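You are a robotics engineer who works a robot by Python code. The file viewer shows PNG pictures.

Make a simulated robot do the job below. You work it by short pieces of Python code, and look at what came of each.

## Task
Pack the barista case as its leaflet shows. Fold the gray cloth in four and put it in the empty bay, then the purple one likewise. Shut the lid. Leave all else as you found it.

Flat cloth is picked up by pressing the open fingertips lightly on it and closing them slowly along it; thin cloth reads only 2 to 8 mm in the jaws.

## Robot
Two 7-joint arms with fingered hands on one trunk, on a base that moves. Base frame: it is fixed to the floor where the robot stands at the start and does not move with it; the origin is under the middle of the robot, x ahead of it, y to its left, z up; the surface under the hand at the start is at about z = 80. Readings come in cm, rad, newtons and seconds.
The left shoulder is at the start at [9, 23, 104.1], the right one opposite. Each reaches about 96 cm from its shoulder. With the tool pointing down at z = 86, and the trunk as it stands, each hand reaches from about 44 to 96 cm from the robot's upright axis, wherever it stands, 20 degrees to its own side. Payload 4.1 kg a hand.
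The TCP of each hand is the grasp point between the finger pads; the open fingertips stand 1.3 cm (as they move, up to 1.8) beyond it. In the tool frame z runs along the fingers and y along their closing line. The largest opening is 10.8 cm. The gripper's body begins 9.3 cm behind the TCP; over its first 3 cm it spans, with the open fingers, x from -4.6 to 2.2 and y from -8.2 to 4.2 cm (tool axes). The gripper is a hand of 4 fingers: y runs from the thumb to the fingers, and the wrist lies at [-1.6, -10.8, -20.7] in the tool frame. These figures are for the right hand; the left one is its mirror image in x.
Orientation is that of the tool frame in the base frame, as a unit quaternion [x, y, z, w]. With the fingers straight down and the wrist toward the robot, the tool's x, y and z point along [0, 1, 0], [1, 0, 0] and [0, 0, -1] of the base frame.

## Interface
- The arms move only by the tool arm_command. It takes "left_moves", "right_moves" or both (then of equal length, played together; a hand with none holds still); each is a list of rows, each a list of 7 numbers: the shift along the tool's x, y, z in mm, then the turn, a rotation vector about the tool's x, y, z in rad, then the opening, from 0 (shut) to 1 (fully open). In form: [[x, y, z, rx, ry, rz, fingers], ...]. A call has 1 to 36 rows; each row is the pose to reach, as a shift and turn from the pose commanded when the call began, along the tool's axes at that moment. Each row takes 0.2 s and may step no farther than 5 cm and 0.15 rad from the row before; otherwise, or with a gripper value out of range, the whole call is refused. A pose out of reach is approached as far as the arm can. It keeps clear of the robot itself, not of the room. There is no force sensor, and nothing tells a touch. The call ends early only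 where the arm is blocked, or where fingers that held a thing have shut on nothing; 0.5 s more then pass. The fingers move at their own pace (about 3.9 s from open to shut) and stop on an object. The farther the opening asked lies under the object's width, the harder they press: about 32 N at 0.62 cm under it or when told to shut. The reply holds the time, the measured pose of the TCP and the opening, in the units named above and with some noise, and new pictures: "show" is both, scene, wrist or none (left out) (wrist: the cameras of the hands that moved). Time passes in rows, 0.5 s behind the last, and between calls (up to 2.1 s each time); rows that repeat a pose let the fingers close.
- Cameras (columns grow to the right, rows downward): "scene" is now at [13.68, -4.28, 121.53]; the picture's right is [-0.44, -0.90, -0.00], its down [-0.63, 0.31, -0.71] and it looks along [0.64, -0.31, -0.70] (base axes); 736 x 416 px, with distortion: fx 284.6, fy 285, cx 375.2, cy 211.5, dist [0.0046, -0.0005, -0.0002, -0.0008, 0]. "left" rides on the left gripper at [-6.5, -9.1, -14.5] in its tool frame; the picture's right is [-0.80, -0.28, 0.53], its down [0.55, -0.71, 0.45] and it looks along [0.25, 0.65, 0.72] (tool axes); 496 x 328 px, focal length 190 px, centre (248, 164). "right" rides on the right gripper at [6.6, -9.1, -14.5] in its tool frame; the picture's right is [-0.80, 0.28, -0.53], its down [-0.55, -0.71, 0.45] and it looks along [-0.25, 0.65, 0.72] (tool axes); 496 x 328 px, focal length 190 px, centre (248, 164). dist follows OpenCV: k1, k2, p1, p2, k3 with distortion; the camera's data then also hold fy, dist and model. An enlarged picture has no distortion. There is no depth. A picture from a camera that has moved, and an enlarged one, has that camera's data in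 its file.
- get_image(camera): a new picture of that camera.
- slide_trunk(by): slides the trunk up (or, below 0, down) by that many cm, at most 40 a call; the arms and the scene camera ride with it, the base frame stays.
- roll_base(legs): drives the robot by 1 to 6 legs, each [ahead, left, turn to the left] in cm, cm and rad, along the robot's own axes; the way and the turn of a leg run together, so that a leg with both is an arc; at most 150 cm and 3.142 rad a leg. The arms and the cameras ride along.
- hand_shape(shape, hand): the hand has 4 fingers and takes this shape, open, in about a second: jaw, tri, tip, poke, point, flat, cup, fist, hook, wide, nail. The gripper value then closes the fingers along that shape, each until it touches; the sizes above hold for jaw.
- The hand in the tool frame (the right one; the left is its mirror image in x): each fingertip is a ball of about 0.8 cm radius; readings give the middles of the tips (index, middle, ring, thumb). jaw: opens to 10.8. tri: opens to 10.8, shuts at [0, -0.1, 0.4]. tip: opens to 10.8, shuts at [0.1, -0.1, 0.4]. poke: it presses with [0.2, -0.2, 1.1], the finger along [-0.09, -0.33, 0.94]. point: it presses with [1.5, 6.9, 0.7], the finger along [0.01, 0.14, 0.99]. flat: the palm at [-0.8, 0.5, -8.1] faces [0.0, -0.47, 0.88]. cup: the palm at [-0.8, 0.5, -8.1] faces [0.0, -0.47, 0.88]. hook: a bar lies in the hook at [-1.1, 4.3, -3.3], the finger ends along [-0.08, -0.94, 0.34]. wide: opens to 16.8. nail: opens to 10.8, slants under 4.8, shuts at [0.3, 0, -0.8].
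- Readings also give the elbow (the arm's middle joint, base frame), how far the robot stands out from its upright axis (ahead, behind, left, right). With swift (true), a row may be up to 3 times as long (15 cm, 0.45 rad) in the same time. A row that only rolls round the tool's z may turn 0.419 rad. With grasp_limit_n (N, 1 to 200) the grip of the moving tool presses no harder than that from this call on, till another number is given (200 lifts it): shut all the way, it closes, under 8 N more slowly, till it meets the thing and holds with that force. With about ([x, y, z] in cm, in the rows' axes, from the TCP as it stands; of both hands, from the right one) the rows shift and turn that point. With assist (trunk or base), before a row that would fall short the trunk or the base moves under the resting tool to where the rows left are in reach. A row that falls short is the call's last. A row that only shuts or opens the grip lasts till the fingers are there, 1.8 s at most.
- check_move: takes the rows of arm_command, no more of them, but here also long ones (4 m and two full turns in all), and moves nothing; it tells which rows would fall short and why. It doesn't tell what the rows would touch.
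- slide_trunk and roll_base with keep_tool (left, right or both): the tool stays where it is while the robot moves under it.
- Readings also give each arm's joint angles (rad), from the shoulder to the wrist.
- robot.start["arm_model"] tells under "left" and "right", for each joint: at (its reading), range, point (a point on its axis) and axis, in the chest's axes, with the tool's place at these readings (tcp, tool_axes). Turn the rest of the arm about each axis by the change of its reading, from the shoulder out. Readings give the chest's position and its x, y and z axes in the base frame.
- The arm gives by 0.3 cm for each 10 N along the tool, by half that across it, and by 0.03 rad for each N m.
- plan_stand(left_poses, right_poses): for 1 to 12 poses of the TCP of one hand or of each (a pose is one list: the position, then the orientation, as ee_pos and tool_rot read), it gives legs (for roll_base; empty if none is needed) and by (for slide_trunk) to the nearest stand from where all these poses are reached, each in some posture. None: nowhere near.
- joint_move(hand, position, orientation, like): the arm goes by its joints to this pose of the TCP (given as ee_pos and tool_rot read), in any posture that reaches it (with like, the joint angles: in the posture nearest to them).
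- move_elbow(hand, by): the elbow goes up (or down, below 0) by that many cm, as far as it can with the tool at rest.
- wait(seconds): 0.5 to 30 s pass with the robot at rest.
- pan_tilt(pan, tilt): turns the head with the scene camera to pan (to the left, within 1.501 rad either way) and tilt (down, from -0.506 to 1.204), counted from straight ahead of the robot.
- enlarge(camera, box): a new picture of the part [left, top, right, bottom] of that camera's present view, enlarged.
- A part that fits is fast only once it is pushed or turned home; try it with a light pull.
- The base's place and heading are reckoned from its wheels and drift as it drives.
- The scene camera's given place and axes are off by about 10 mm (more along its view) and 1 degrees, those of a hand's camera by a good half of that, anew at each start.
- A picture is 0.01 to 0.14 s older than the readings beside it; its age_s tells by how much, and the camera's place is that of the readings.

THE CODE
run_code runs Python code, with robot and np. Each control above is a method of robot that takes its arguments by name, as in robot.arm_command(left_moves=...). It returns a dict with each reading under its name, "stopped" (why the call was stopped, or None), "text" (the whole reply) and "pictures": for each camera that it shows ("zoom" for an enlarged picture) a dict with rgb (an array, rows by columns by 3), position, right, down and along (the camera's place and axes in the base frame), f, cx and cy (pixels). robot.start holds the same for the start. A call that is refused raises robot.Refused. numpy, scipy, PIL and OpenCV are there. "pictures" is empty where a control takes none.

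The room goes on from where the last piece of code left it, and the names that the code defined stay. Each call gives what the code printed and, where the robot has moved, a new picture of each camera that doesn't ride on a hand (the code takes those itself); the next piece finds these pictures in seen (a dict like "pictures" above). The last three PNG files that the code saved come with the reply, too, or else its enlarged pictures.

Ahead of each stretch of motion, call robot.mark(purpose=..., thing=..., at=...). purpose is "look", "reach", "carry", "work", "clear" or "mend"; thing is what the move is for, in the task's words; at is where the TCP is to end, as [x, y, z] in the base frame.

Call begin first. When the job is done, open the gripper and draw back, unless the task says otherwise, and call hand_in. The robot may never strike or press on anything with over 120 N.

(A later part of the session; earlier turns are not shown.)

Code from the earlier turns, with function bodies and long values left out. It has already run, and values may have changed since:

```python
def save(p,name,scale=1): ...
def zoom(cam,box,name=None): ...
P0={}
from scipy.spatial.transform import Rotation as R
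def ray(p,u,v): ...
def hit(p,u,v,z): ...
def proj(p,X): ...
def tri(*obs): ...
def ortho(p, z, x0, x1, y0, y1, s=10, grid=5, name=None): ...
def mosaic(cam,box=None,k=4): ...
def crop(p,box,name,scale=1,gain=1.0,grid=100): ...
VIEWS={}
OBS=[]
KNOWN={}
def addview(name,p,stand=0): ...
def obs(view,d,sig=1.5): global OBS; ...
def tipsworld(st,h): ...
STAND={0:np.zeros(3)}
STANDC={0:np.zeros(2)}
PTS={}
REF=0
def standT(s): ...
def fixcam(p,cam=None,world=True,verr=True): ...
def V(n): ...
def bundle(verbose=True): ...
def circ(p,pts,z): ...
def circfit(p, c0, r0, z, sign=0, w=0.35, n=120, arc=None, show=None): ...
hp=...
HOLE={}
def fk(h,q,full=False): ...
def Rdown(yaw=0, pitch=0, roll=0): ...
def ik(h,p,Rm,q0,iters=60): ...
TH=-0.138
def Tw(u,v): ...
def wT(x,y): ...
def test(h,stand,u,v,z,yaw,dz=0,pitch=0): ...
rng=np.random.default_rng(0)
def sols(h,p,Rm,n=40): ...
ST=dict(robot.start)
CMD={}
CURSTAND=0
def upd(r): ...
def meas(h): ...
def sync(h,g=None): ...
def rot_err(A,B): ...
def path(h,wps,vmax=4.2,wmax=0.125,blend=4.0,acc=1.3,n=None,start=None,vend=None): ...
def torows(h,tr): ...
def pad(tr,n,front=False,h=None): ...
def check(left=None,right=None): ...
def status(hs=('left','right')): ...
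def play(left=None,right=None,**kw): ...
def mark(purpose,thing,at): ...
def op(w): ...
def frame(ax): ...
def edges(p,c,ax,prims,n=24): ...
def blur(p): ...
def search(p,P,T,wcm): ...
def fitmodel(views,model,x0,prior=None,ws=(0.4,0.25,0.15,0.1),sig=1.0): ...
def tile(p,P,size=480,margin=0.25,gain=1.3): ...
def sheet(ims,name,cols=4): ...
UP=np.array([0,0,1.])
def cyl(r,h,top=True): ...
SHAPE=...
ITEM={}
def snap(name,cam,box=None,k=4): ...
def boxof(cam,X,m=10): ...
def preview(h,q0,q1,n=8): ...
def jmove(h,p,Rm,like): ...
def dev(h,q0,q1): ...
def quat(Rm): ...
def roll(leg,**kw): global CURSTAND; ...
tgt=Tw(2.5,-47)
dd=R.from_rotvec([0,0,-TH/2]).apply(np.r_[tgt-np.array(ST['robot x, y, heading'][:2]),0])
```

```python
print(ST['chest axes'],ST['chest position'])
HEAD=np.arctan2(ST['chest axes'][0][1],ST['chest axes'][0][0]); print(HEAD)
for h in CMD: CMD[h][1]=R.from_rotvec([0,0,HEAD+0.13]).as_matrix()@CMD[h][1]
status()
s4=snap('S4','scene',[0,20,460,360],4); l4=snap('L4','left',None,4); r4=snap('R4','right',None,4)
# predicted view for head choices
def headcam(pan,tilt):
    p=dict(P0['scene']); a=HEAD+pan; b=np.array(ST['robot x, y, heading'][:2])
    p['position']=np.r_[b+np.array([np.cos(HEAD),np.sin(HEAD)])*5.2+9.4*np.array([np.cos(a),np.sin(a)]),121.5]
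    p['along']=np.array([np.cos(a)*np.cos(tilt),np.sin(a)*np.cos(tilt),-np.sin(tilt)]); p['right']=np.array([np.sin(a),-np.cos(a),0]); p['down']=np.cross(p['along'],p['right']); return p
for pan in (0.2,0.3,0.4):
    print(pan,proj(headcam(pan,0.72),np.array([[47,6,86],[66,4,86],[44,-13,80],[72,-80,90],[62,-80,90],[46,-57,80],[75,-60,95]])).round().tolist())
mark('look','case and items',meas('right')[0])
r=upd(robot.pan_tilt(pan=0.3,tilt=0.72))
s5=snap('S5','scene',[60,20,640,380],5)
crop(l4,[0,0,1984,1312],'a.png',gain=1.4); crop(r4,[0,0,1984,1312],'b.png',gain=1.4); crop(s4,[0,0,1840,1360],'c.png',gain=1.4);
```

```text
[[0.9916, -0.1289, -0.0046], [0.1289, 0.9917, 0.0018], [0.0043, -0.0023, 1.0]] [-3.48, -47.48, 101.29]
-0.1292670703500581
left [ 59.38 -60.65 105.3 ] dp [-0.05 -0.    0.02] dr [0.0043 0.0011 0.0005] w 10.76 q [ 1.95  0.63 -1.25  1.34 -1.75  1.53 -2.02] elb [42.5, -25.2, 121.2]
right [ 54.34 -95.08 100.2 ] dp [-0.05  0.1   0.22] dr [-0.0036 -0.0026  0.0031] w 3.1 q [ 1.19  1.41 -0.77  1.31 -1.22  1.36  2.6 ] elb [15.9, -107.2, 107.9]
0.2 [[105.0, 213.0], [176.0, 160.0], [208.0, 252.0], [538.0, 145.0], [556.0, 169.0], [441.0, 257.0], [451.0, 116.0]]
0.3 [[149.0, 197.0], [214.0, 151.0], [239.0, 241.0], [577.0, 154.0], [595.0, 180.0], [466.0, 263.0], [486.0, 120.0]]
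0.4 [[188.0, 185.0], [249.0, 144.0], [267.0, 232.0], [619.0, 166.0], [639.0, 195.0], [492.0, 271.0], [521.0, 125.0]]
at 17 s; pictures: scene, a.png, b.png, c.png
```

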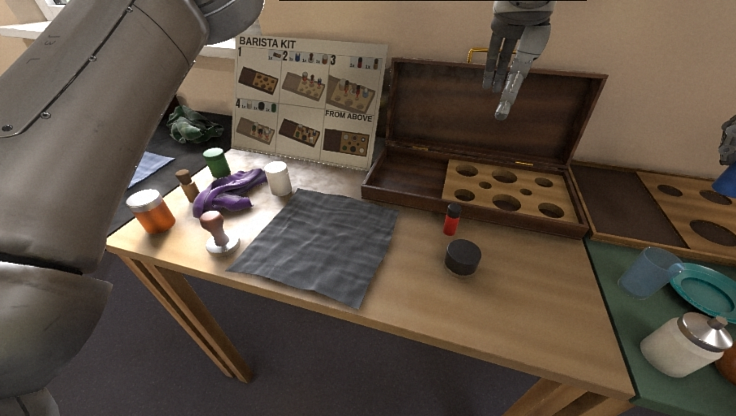

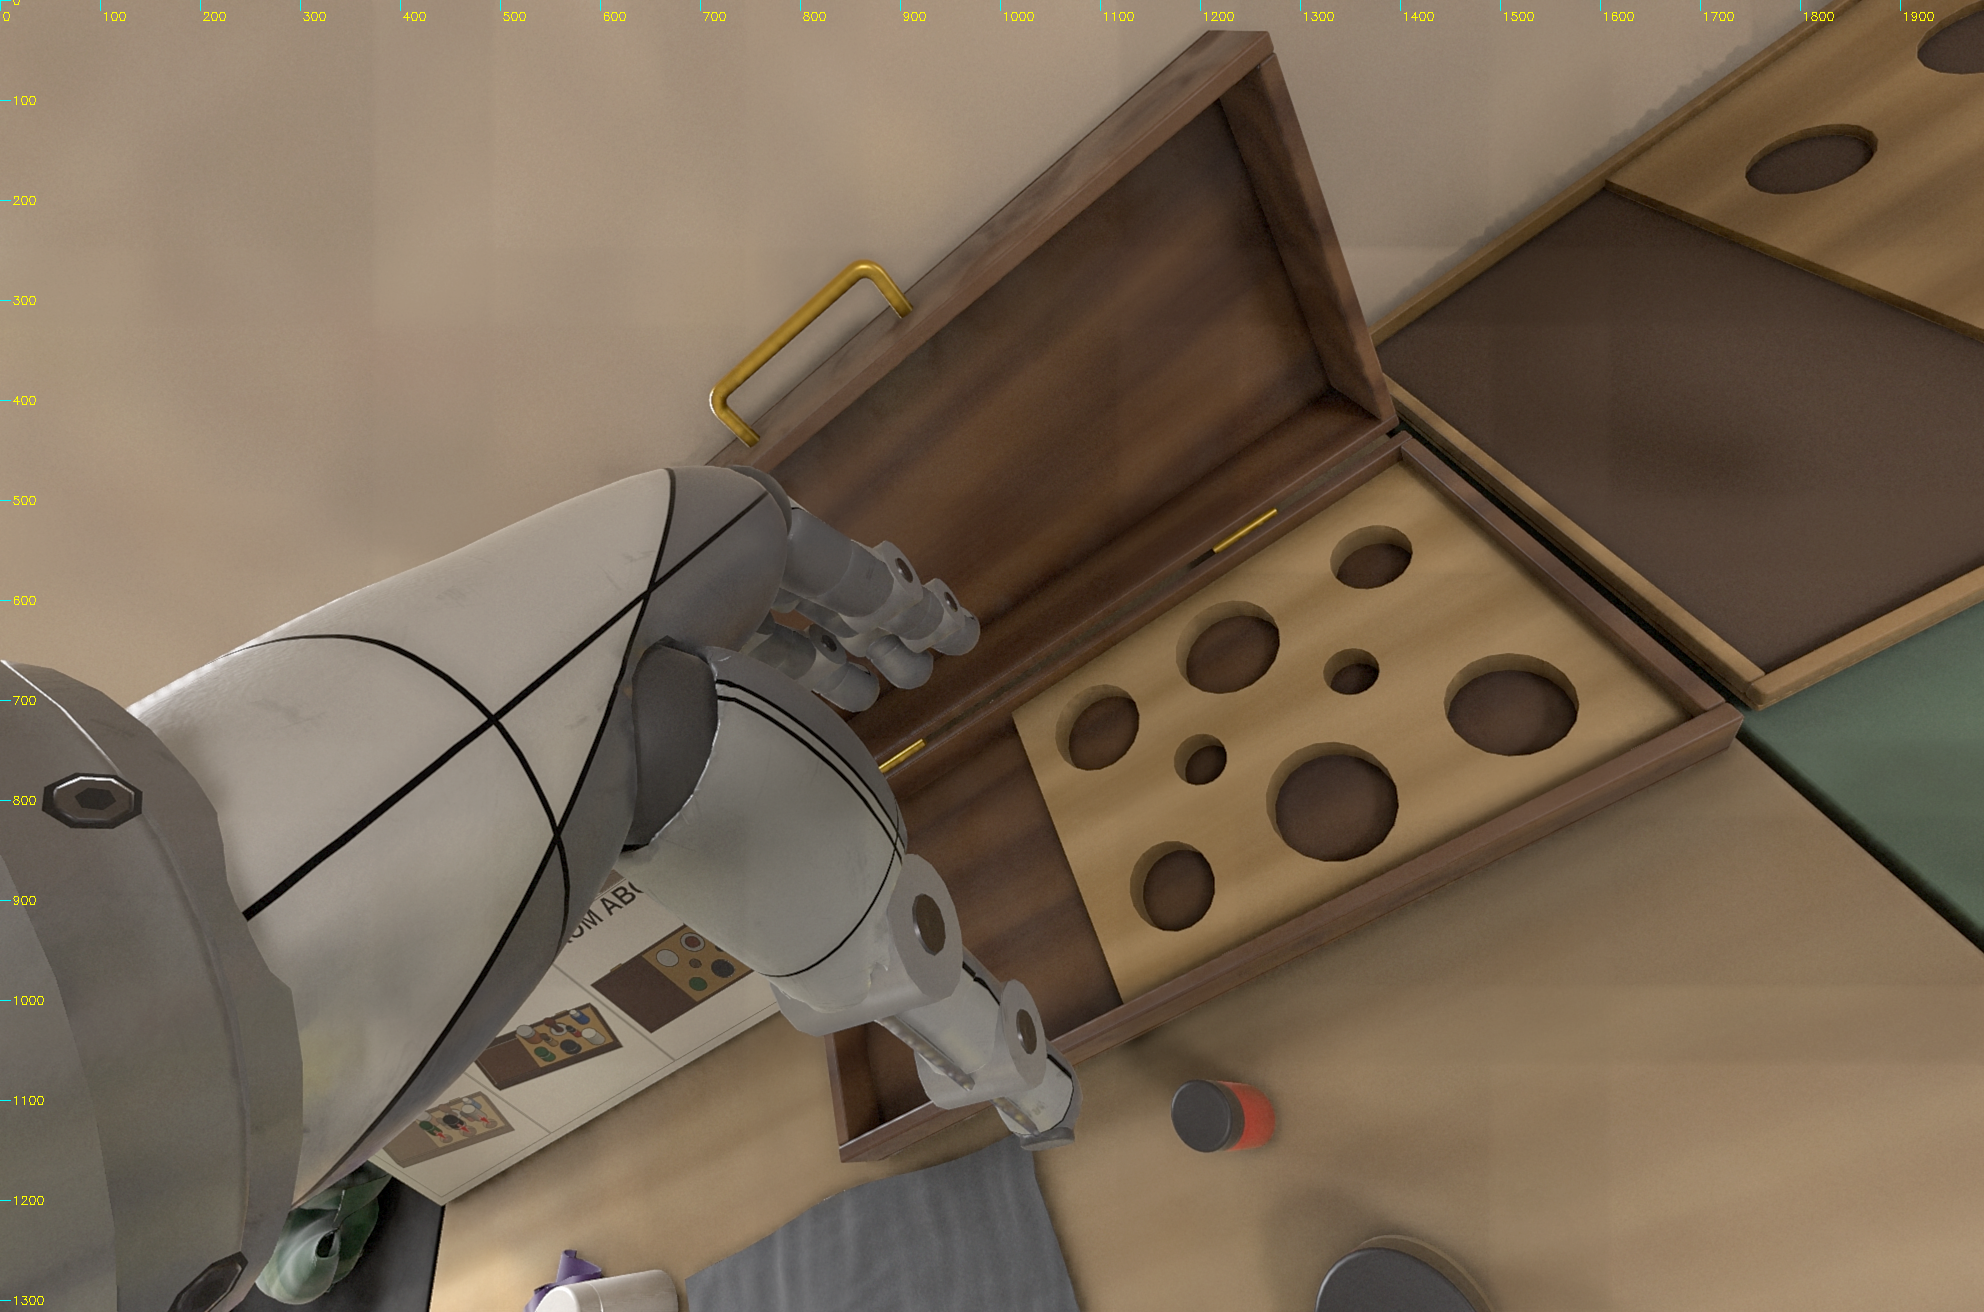

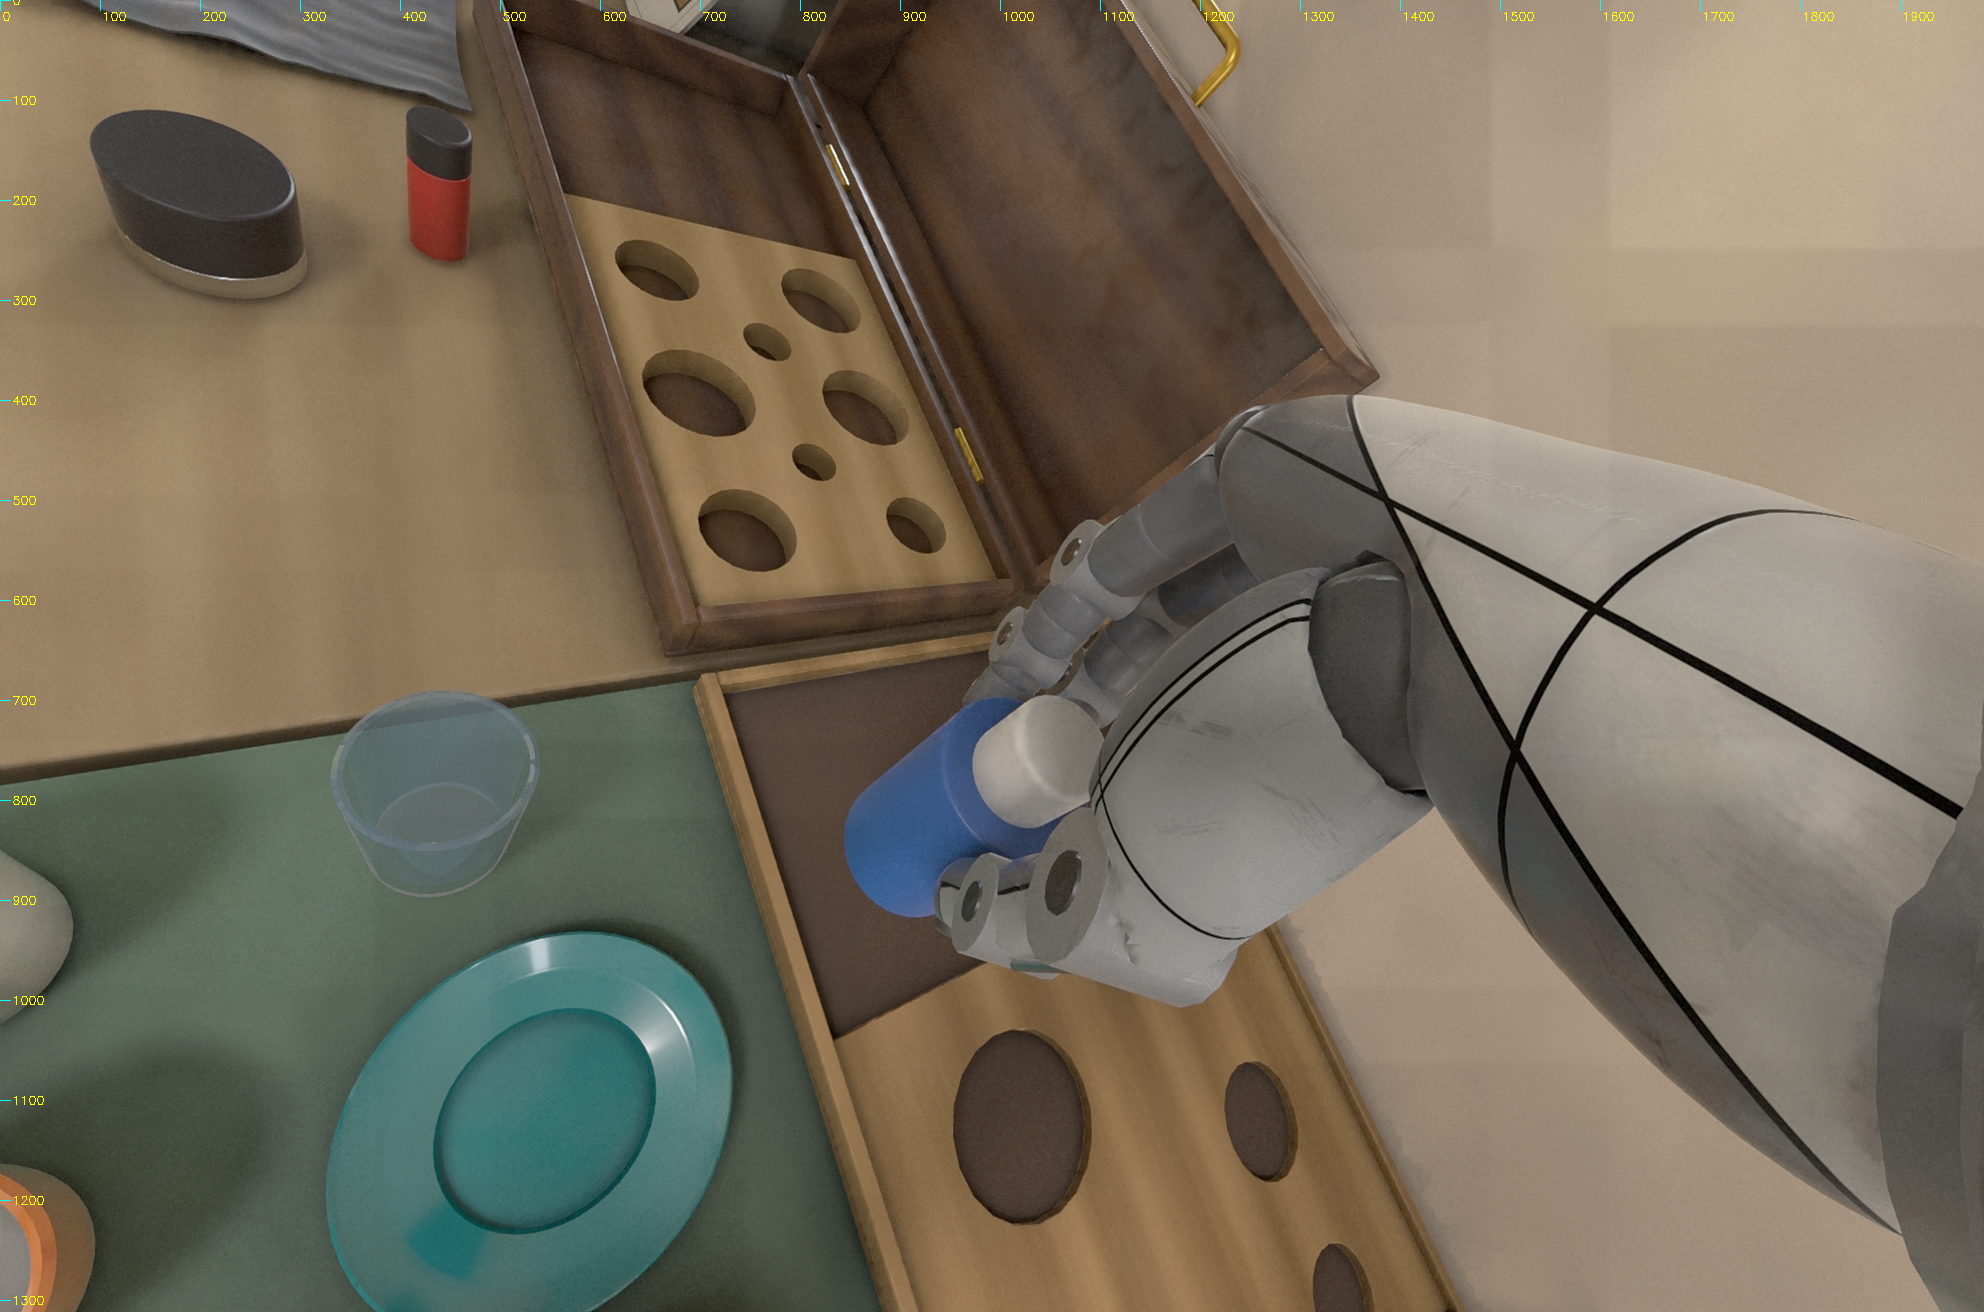

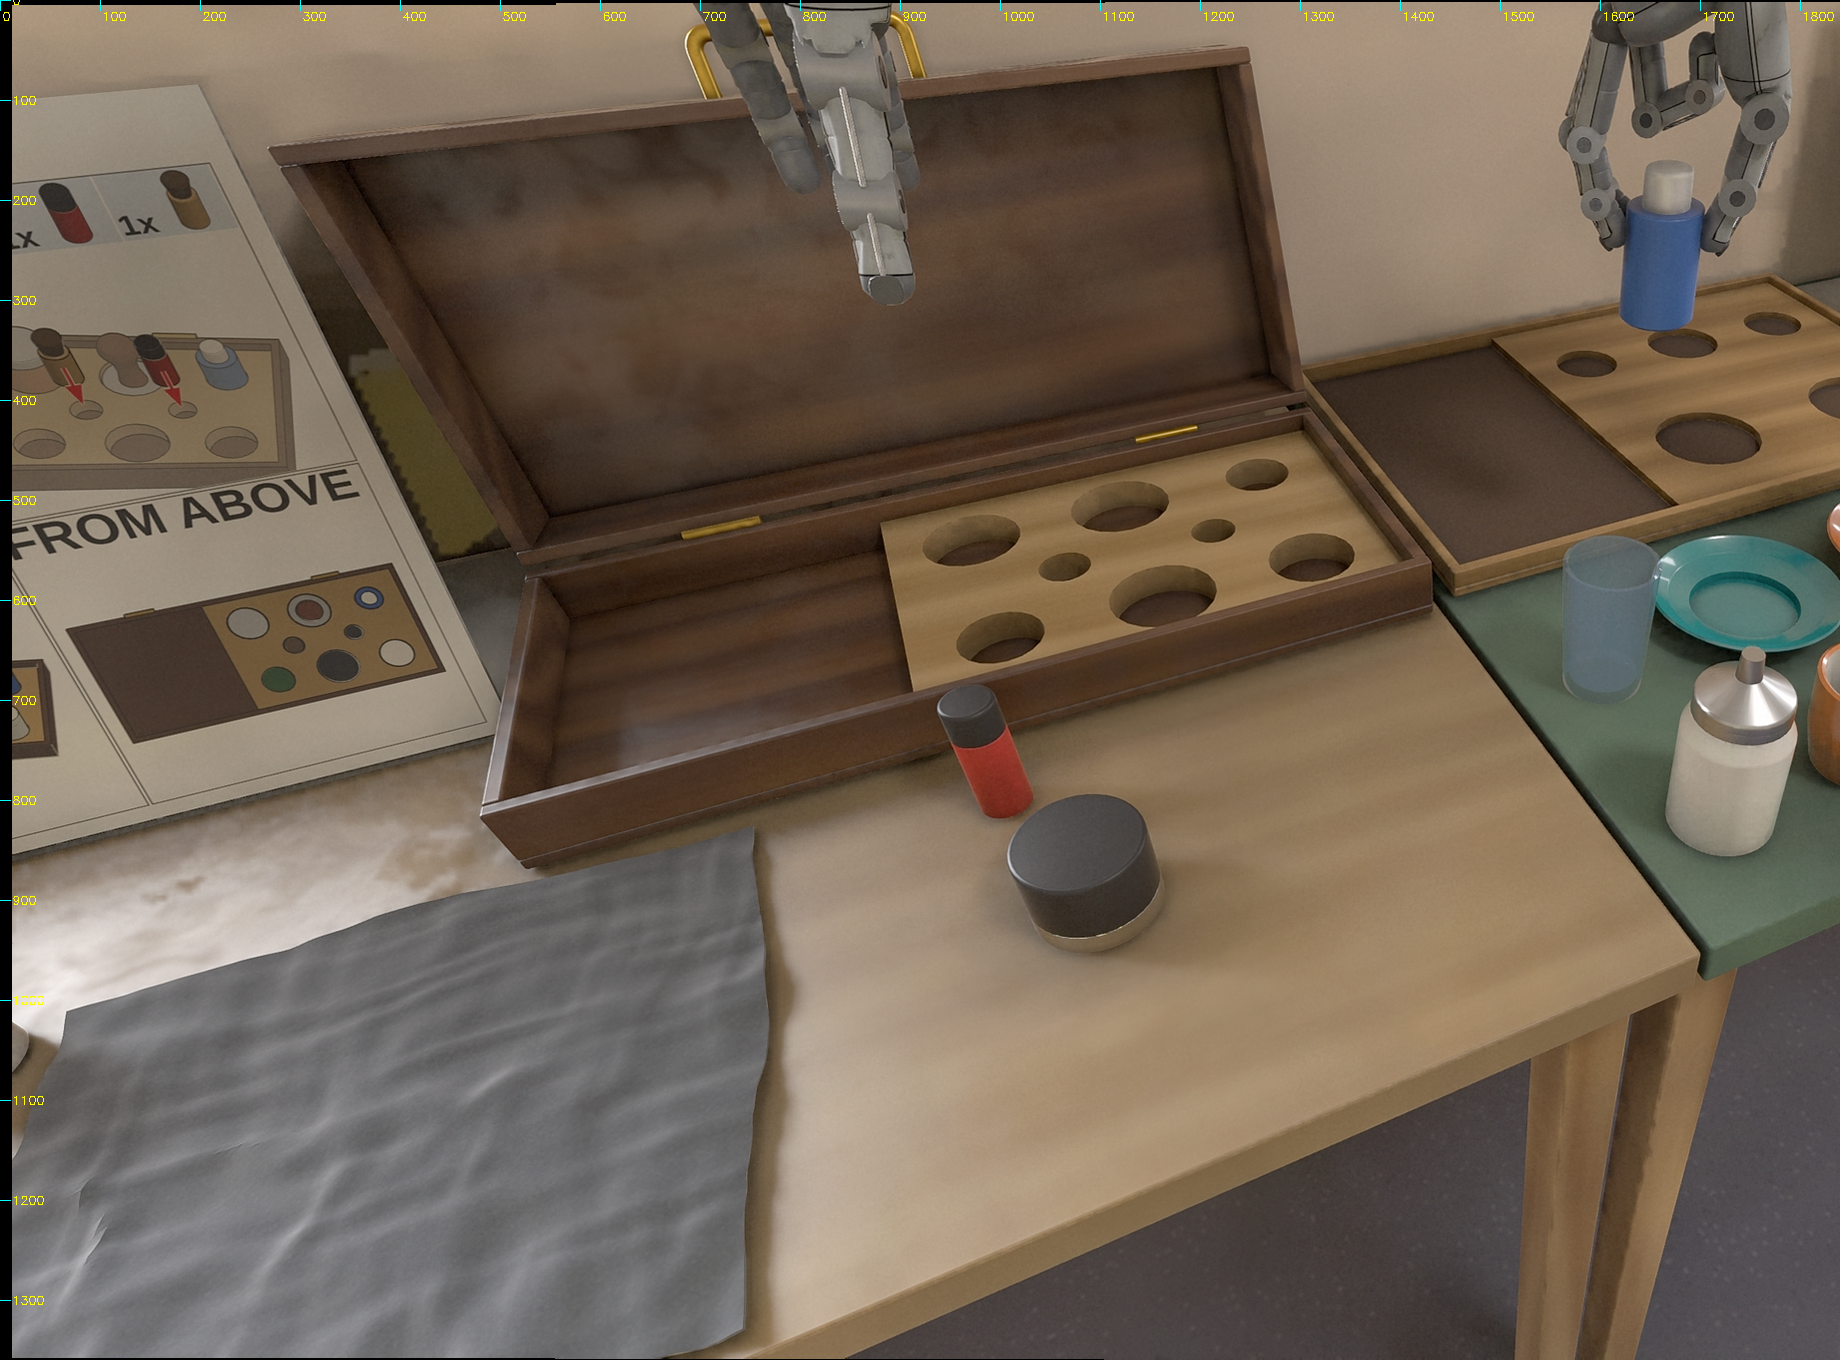

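```python
print(ST['clock'], list(VIEWS), CURSTAND)
ZH=82.33
HP={'L4':dict(orange=(1098,727),tamper=(1228,647),blue=(1371,557),brush=(1200,759),red=(1351,671),green=(1172,886),black=(1332,801),white=(1511,704)),
'R4':dict(orange=(821,300),tamper=(865,407),blue=(916,525),brush=(767,342),red=(814,462),green=(657,270),black=(699,393),white=(748,530)),
'S4':dict(orange=(971,540),tamper=(1120,506),blue=(1257,474),brush=(1065,567),red=(1213,531),green=(1000,637),black=(1163,596),white=(1312,557)),
'R2':dict(orange=(852,184),brush=(880,250),green=(808,228),tamper=(936,268)),'S0':hp}
def holeobs(v,d,z=None,pr=True):
    p=V(v); out={}; rs=[]
    for k,uv in d.items():
        zz=z or ZH
        c,r,q=circfit(p,hit(p,*uv,zz),HOLE[k][1],zz,1,w=0.25); rs.append((k,round(r,3),round(q,2)))
        if q>0.55: out['H'+k]=(*proj(p,np.r_[c,zz]),0.6)
    obs(v,out)
    if pr: print(v,[(a,float(b),float(c)) for a,b,c in rs])
for v,d_ in HP.items(): holeobs(v,d_)
obs('L4',dict(ins=(1013,715),h2=(923,742,3),h3=(1214,549,3),h4=(1276,511,3),lbl=(443,1205),bA=(550,1133),bB=(675,1061),gfl=(686,1279,2),ltr=(1269,32,3)))
obs('R4',dict(ins=(855,260),h1=(829,145,3),h2=(848,188,3),h3=(958,428,3),h4=(980,483,3),lbr=(683,33,2),gfr=(473,113,2),ltr=(1379,377,3)))
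obs('S4',dict(ins=(881,522),h1=(682,537,3),h2=(760,520,3),h3=(1136,440,3),h4=(1197,428,3),ibr=(487,721),bB=(151,804),rm=(359,464),gfl=(67,1011,2),gfr=(754,826,2),gnr=(744,1329,2),ltr=(1248,48,3),tcr=(1699,956,3)))
obs('S0',dict(ltr=(1902,90,3),h3=(1670,500,3),h4=(1725,493,3),tcr=(2506,998,3)))
obs('R1',dict(gfr=(708,261,2),gnr=(299,541,2),ins=(911,220),h1=(836,113,3),h2=(873,151,3),ltr=(1442,237,3),R1i=(758,497,4),R1m=(800,527,4)))
obs('R2',dict(gfr=(564,129,2),ins=(826,128),h1=(743,11,3),h2=(780,50,3),h3=(982,255,3),h4=(1015,288,3),ltr=(1378,124,3)))
tw=tipsworld(VIEWS['R1']['st'],'right'); KNOWN['R1i']=(tw[0],0.12,0); KNOWN['R1m']=(tw[1],0.12,0)
LEVEL=[(['lbl','lbr'],0.03),(['ibl','bA','bB','ibr'],0.02),(['cA','cB','rm'],0.02),(['h1','h2','h3','h4'],0.1),(['H'+k for k in HOLE]+['ins'],0.015)]
bundle()
for k in HOLE: print(k,PTS['H'+k].round(2))
crop(V('S5'),[0,0,1500,1500],'a.png',gain=1.2); crop(V('S5'),[1300,0,2900,1500],'b.png',gain=1.4);
```

```text
17.3 ['S0', 'L0', 'R0', 'R1', 'S1', 'R2', 'S2', 'R3', 'S3', 'S4', 'L4', 'R4', 'S5'] 1
L4 [('orange', 2.761, 0.92), ('tamper', 2.965, 0.98), ('blue', 2.016, 1.0), ('brush', 1.461, 1.0), ('red', 1.311, 1.0), ('green', 2.259, 1.0), ('black', 2.96, 1.0), ('white', 2.513, 1.0)]
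R4 [('orange', 2.724, 0.87), ('tamper', 2.933, 0.82), ('blue', 1.998, 0.93), ('brush', 1.448, 0.94), ('red', 1.301, 0.95), ('green', 2.237, 0.94), ('black', 2.944, 0.97), ('white', 2.505, 0.99)]
S4 [('orange', 2.758, 0.82), ('tamper', 2.953, 0.83), ('blue', 2.006, 0.93), ('brush', 1.458, 0.93), ('red', 1.314, 0.92), ('green', 2.263, 0.96), ('black', 2.957, 0.83), ('white', 2.51, 0.91)]
R2 [('orange', 2.744, 0.58), ('brush', 1.454, 0.68), ('green', 2.24, 0.54), ('tamper', 2.946, 0.52)]
S0 [('orange', 2.754, 0.82), ('tamper', 2.949, 0.78), ('blue', 1.999, 0.86), ('brush', 1.459, 0.86), ('red', 1.31, 0.88), ('green', 2.26, 0.93), ('black', 2.948, 0.77), ('white', 2.508, 0.87)]
cost 116.93724070415152 n 219
scene [1.1053 0.4163 0.9768 0.0074 0.015  0.0011] sd [0.1567 0.1447 0.1291 0.0022 0.0023 0.0021]
left [ 0.223  -0.4107 -0.8854 -0.0094 -0.0016 -0.0045] sd [0.1064 0.1166 0.1344 0.0035 0.0025 0.0022]
right [-0.0052  0.3109  0.3386 -0.0004 -0.0134 -0.0038] sd [0.1002 0.1016 0.1604 0.0026 0.0023 0.0021]
stand 1 [ 0.0528  0.7277 -0.0024]
  out R0 pr [-8.5  3.7]
  out L4 ltr [ -1.3 -13.4]
  out R4 lbr [-34.2  23.2]
  out R4 ltr [-17.4  -9.8]
  out R2 ltr [-1.7  7.7]
orange [ 74.37 -60.37  82.57]
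tamper [ 73.19 -69.08  82.58]
blue [ 72.03 -77.79  82.58]
brush [ 68.64 -64.03  82.58]
red [ 67.47 -72.74  82.57]
green [ 64.08 -58.98  82.57]
black [ 62.9  -67.69  82.58]
white [ 61.73 -76.4   82.57]
at 17 s; pictures: a.png, b.png
```

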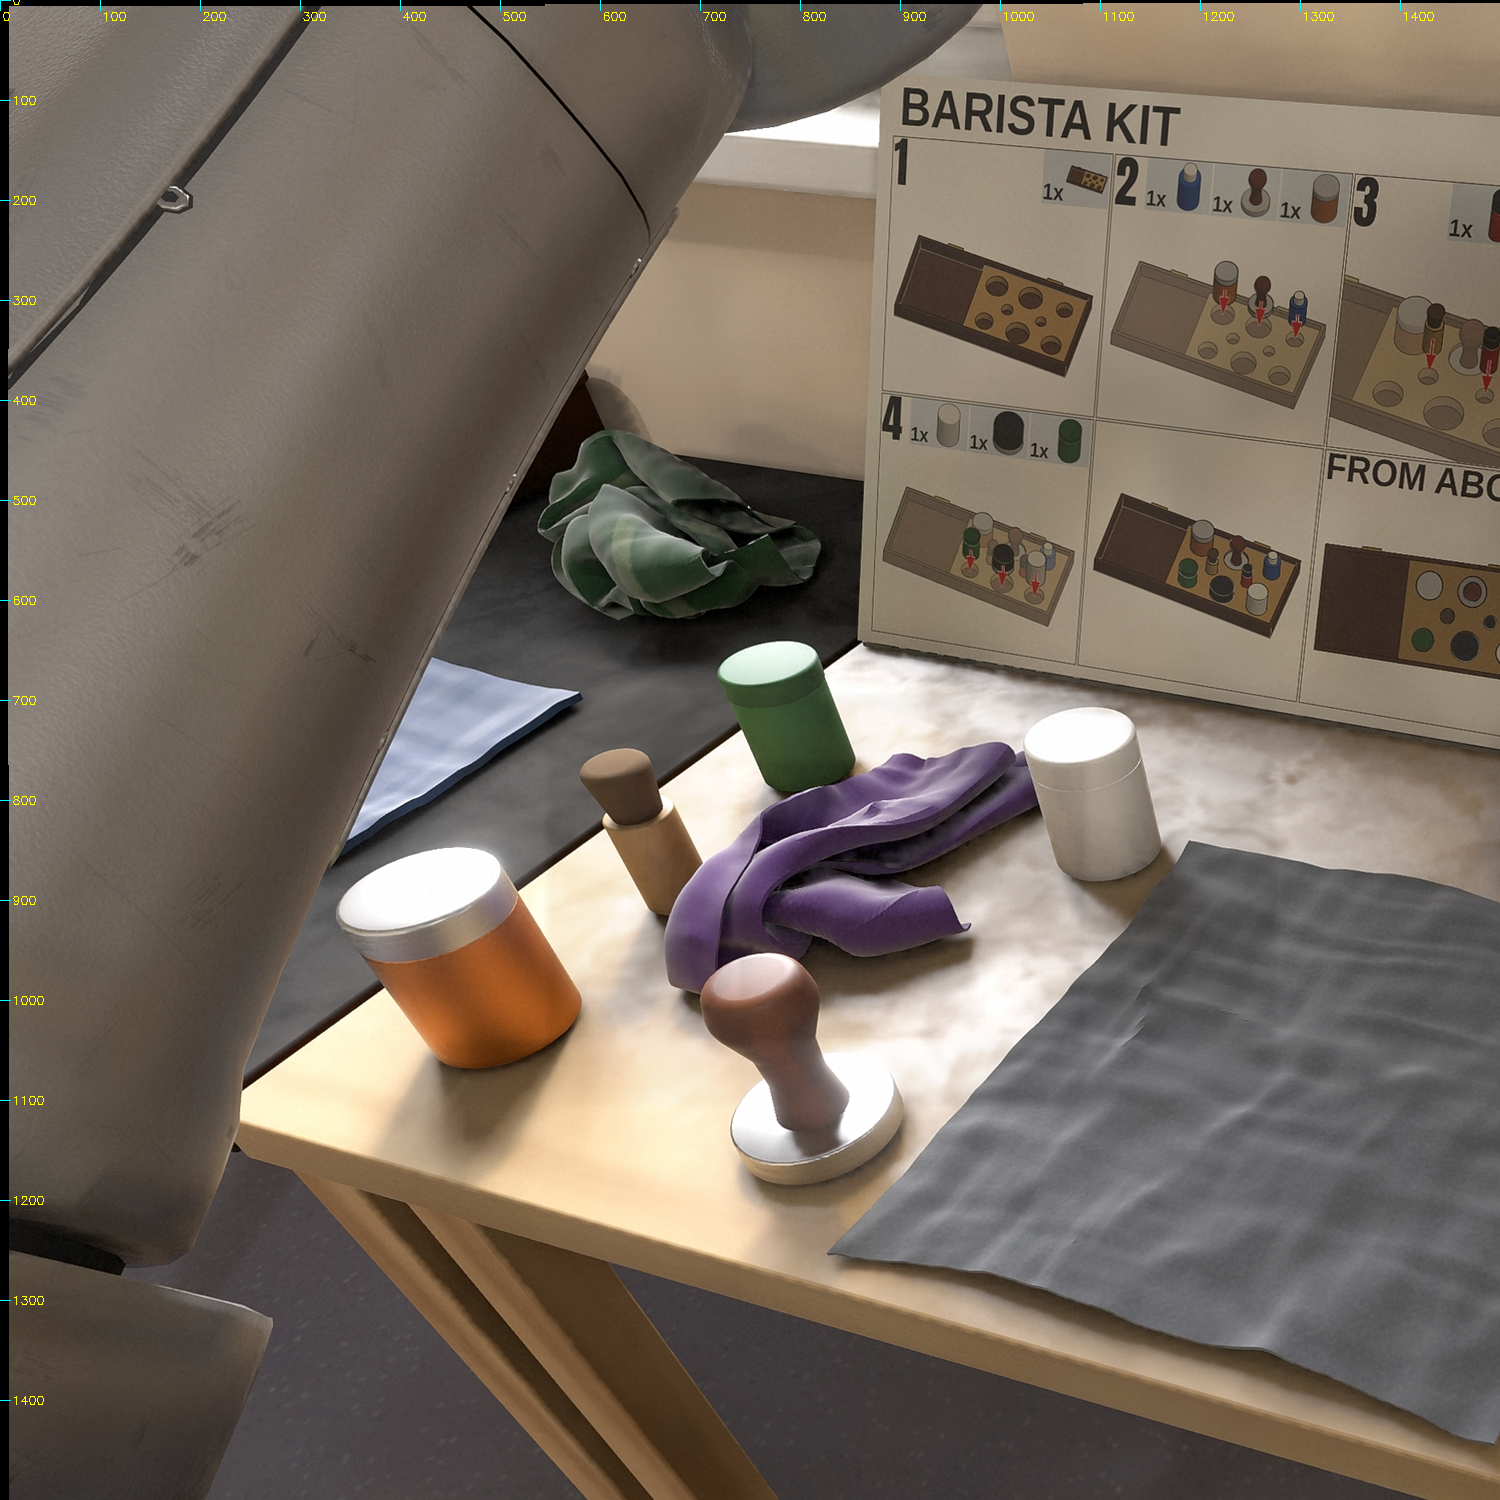

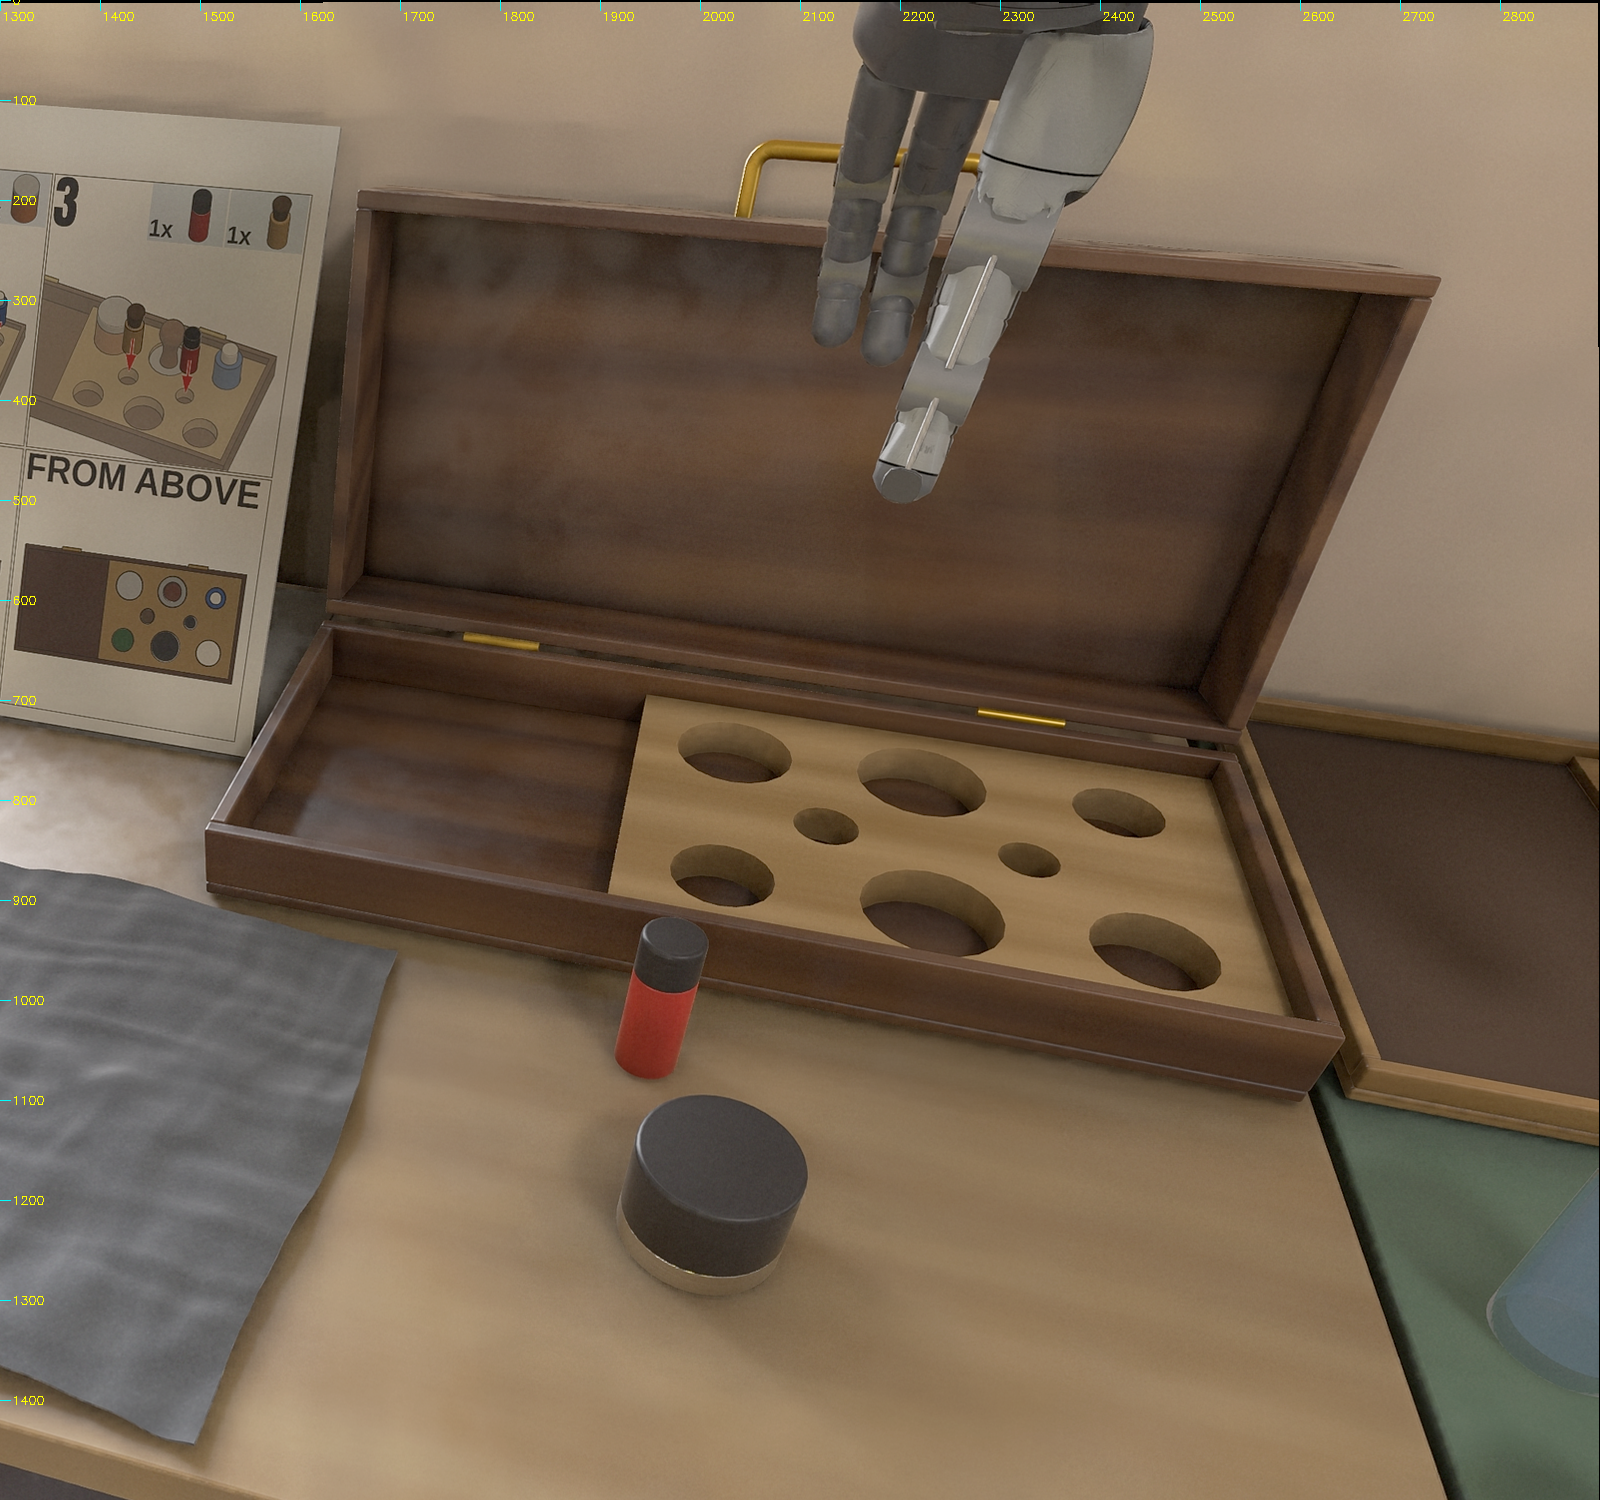

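```python
def drop(v,k):
    global OBS
    OBS=[o for o in OBS if not(o[0]==v and o[1]==k)]
for v,k in [('R0','pr'),('L4','ltr'),('R4','ltr'),('R2','ltr'),('R1','ltr'),('R4','lbr')]: drop(v,k)
def rebase(s):
    global REF
    Rz,t=standT(s); inv=lambda X:Rz.T@(np.array(X)-t); a=STAND[s][2]; new={}
    for k in STAND:
        Rk,tk=standT(k); c=np.r_[STANDC[k],0]; new[k]=np.r_[(inv(Rk@c+tk)-c)[:2],STAND[k][2]-a]
    for n in PTS: PTS[n]=inv(PTS[n])
    for k in ITEM: ITEM[k]['c']=inv(ITEM[k]['c'])
    STAND.update(new); REF=s
rebase(1)
ZH=82.58
HP['S5']=dict(orange=(2035,753),tamper=(2222,783),blue=(2419,813),brush=(2126,826),red=(2329,860),green=(2022,876),black=(2232,914),white=(2455,951))
for v,d_ in HP.items(): holeobs(v,d_,pr=False)
obs('S5',dict(ins=(1947,696),h1=(1764,636,3),h2=(1839,646,3),h3=(2279,711,3),h4=(2365,722,3),lbl=(858,640,2),ibl=(872,630),bA=(1077,664),bB=(1299,701),ibr=(1537,741),cA=(1095,418),cB=(1324,447),rm=(1572,479),tA=(1113,154),tB=(1353,174),gfl=(1189,841,2),gfr=(1698,951,2),gnr=(1495,1444,2),gnl=(827,1253,2),ltr=(2741,277,3),ltop=(1640,127)))
obs('S0',dict(gnl=(1131,1360,2),ltop=(1091,82))); obs('S4',dict(ltop=(199,85)))
bundle()
for k in HOLE: print(k,PTS['H'+k].round(2))
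SHAPE['brush']=(lambda d:[('side',d[0],0.4,4.0),('rim',d[0]-0.04,0.05,'near'),('rim',d[0]-0.05,d[1]-0.05,'near'),('rim',d[2]-0.05,d[3]-0.1,'far')],)+SHAPE['brush'][1:]
ITEM['brush']['d']=np.array([1.4,4.5,1.33,7.25])
SHAPE['tamper']=(lambda d:[('rim',d[0]-0.04,0.05,'near'),('rim',d[0]-0.03,d[1],'all')],)+SHAPE['tamper'][1:]
VS=dict(red=['S0','R0','S4','S5','L4','R4'],black=['S0','R2','S4','S5','R4'],white=['S0','R0','L0','S5'],green=['S0','L0','S5'],orange=['S0','S5'],brush=['S0','L0','S5'],tamper=['S0','S5'])
ims=[]
for k,vs in VS.items():
    vv=[V(v) for v in vs]; f=SHAPE[k][0]
    x,inl,Ps=fitmodel(vv,lambda x,i:[(x[:3],UP,f(x[3:]))],np.r_[ITEM[k]['c'][:2],79.95,ITEM[k]['d']],prior=lambda x:[(x[2]-79.95)/0.1])
    ITEM[k]=dict(c=x[:3],d=x[3:]); print(k,x.round(2),inl)
    if k in('orange','brush','tamper'): ims+=[tile(p,P,450,0.6 if k=='tamper' else 0.25) for p,P in zip(vv,Ps)]
sheet(ims,'a.png',4)
```

```text
cost 37.59063868602983 n 267
scene [ 1.1294  0.4431  0.9763  0.008   0.0147 -0.0002] sd [0.0959 0.115  0.1079 0.0016 0.0017 0.0016]
left [ 0.1842 -0.4346 -0.8805 -0.0109 -0.0011 -0.0056] sd [0.0996 0.1128 0.1288 0.003  0.0024 0.0019]
right [-0.0623  0.3387  0.3252  0.0006 -0.0113 -0.0042] sd [0.0963 0.0959 0.1558 0.0023 0.0021 0.0018]
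stand 0 [-0.265  -0.7316  0.0033]
orange [ 74.35 -60.86  82.59]
tamper [ 73.2  -69.58  82.59]
blue [ 72.06 -78.3   82.59]
brush [ 68.62 -64.54  82.59]
red [ 67.48 -73.26  82.59]
green [ 64.04 -59.51  82.59]
black [ 62.9  -68.23  82.59]
white [ 61.75 -76.94  82.59]
red [ 54.47 -56.27  80.03   1.24   6.56   4.77] [0.95, 0.91, 0.98, 0.93, 0.92, 0.91]
black [ 45.89 -57.84  80.01   2.86   4.18   1.18] [0.92, 0.9, 0.93, 0.86, 0.92]
white [ 62.14 -17.18  80.01   2.46   6.53] [0.94, 0.96, 0.96, 0.97]
green [66.23  0.74 80.02  2.19  6.21] [0.81, 0.85, 0.83]
orange [46.77  2.47 80.    2.69  7.15  5.72] [0.8, 0.96]
brush [55.55  0.66 80.04  1.4   4.9   1.33  7.27] [0.85, 0.85, 0.65]
tamper [ 43.55 -13.51  80.01   2.89   1.19] [0.81, 0.71]
at 17 s; pictures: a.png
```

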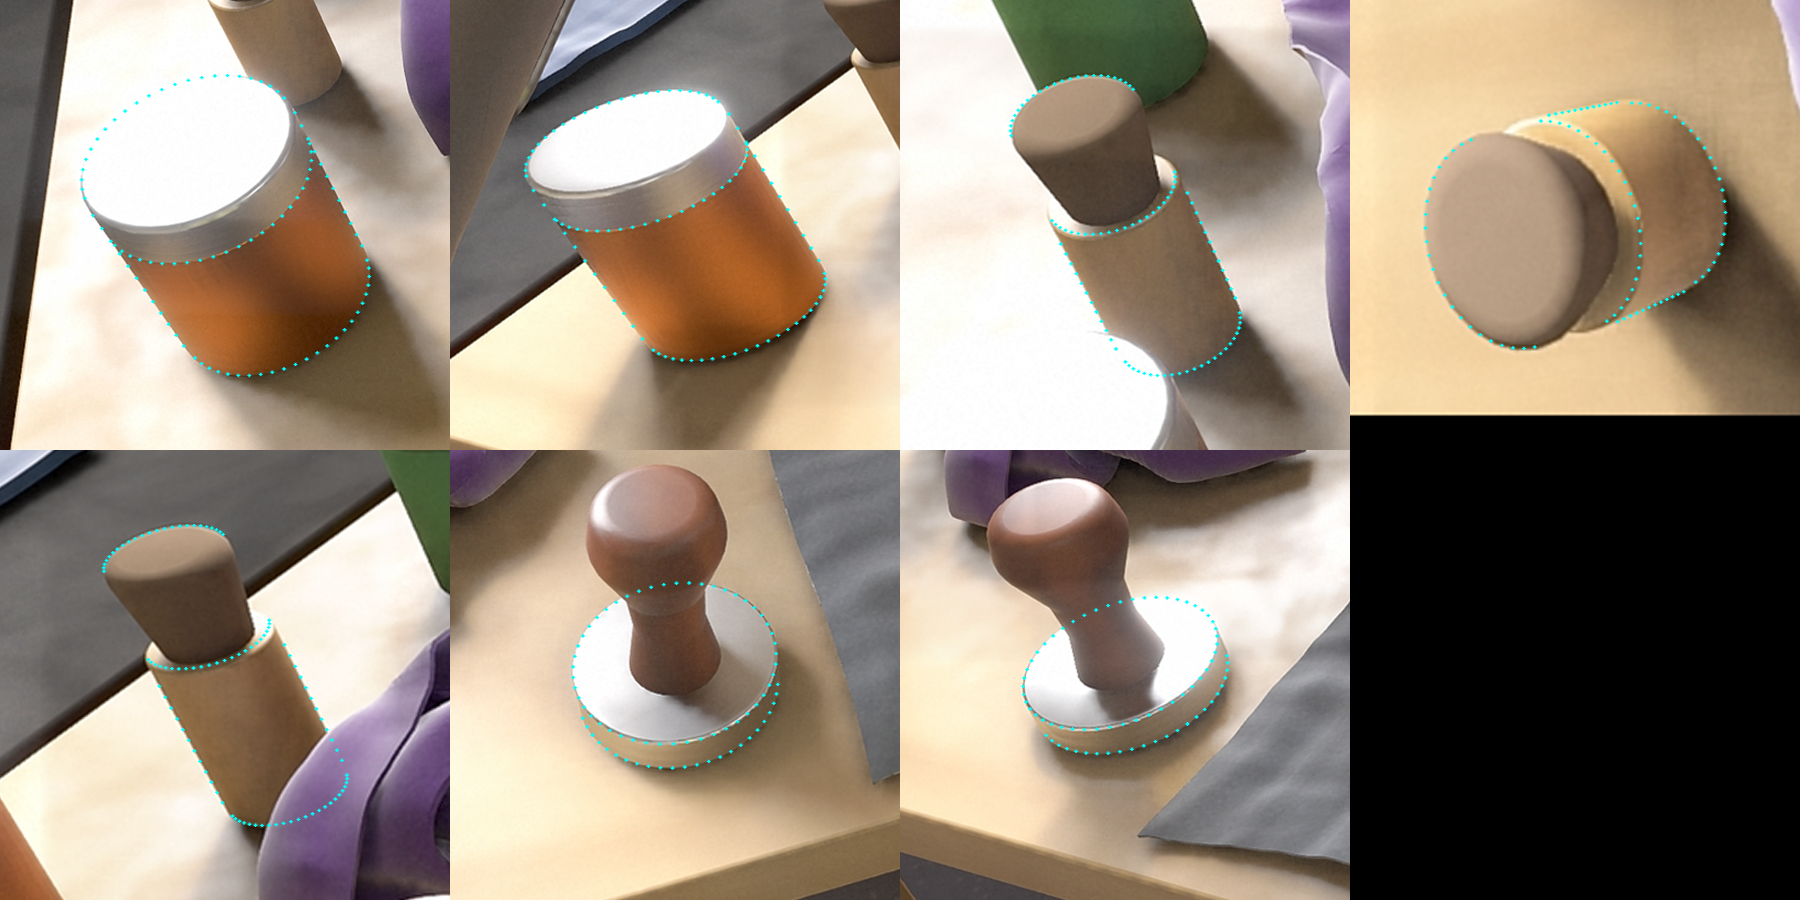

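```python
ZT=80.0; ZH=82.59
def axof(x): return np.array([x[0],x[1],np.sqrt(1-x[0]**2-x[1]**2)])
def posefit(views,k,c0,ax0=UP,ws=(0.35,0.2,0.12,0.08),tiltsd=0.05,possd=0.6,starts=1):
    f=SHAPE[k][0]; d=ITEM[k]['d']; best=None
    for s in range(starts):
        x0=np.r_[c0,ax0[:2]]; xs=x0+(np.r_[rng.normal(0,0.15,3),0,0] if s else 0)
        x,inl,Ps=fitmodel(views,lambda x,i:[(x[:3],axof(x[3:]),f(d))],xs,prior=lambda x:np.r_[(x[:3]-x0[:3])/possd,(x[3:]-x0[3:])/tiltsd],ws=ws)
        if best is None or sum(inl)>sum(best[1]): best=(x,inl,Ps)
    x,inl,Ps=best
    return x[:3],axof(x[3:]),inl,Ps
ITEM['blue']['d']=np.array([1.98,5.53,1.22,7.3])
p,Rm=np.array(VIEWS['R4']['st']['right_ee_pos']),R.from_quat(VIEWS['R4']['st']['right_tool_rot']).as_matrix()
vv=[V('R4'),V('S4')]
c,ax,inl,Ps=posefit(vv,'blue',p-[0,0,4.7],starts=4); print(c,ax,inl)
GR={'right':(Rm.T@(c-p),Rm.T@ax)}; print(GR)
ims=[tile(a,b,500) for a,b in zip(vv,Ps)]
kn=[('rim',r,z,'all') for r,z in [(1.0,7.2),(1.6,6.0),(0.95,3.9)]]
ims+=[tile(V(v),edges(V(v),ITEM['tamper']['c'],UP,kn,12)[0],500) for v in ['S0','S5']]
sheet(ims,'a.png',4)
# floor of the case
for v in ['L4']:
    p_=V(v)
    for z in (80.4,80.6,80.8):
        print(z,[np.round(circfit(p_,PTS['H'+k],HOLE[k][1],z,1,w=0.2,arc=(0.0,1.2))[0]-PTS['H'+k][:2],2) for k in ['black','white']])
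```

```text
[ 54.16789899 -94.95857874  95.5519516 ] [0.00091516 0.02349974 0.99972342] [0.83, 0.73]
{'right': (array([ 0.21986648, -0.06896303,  4.64710863]), array([ 0.01406823,  0.01451398, -0.99979569]))}
80.4 [array([ 0.13, -0.01]), array([0.55, 0.08])]
80.6 [array([0.07, 0.  ]), array([0.5 , 0.13])]
80.8 [array([-0.02, -0.  ]), array([0.44, 0.19])]
at 17 s; pictures: a.png
```

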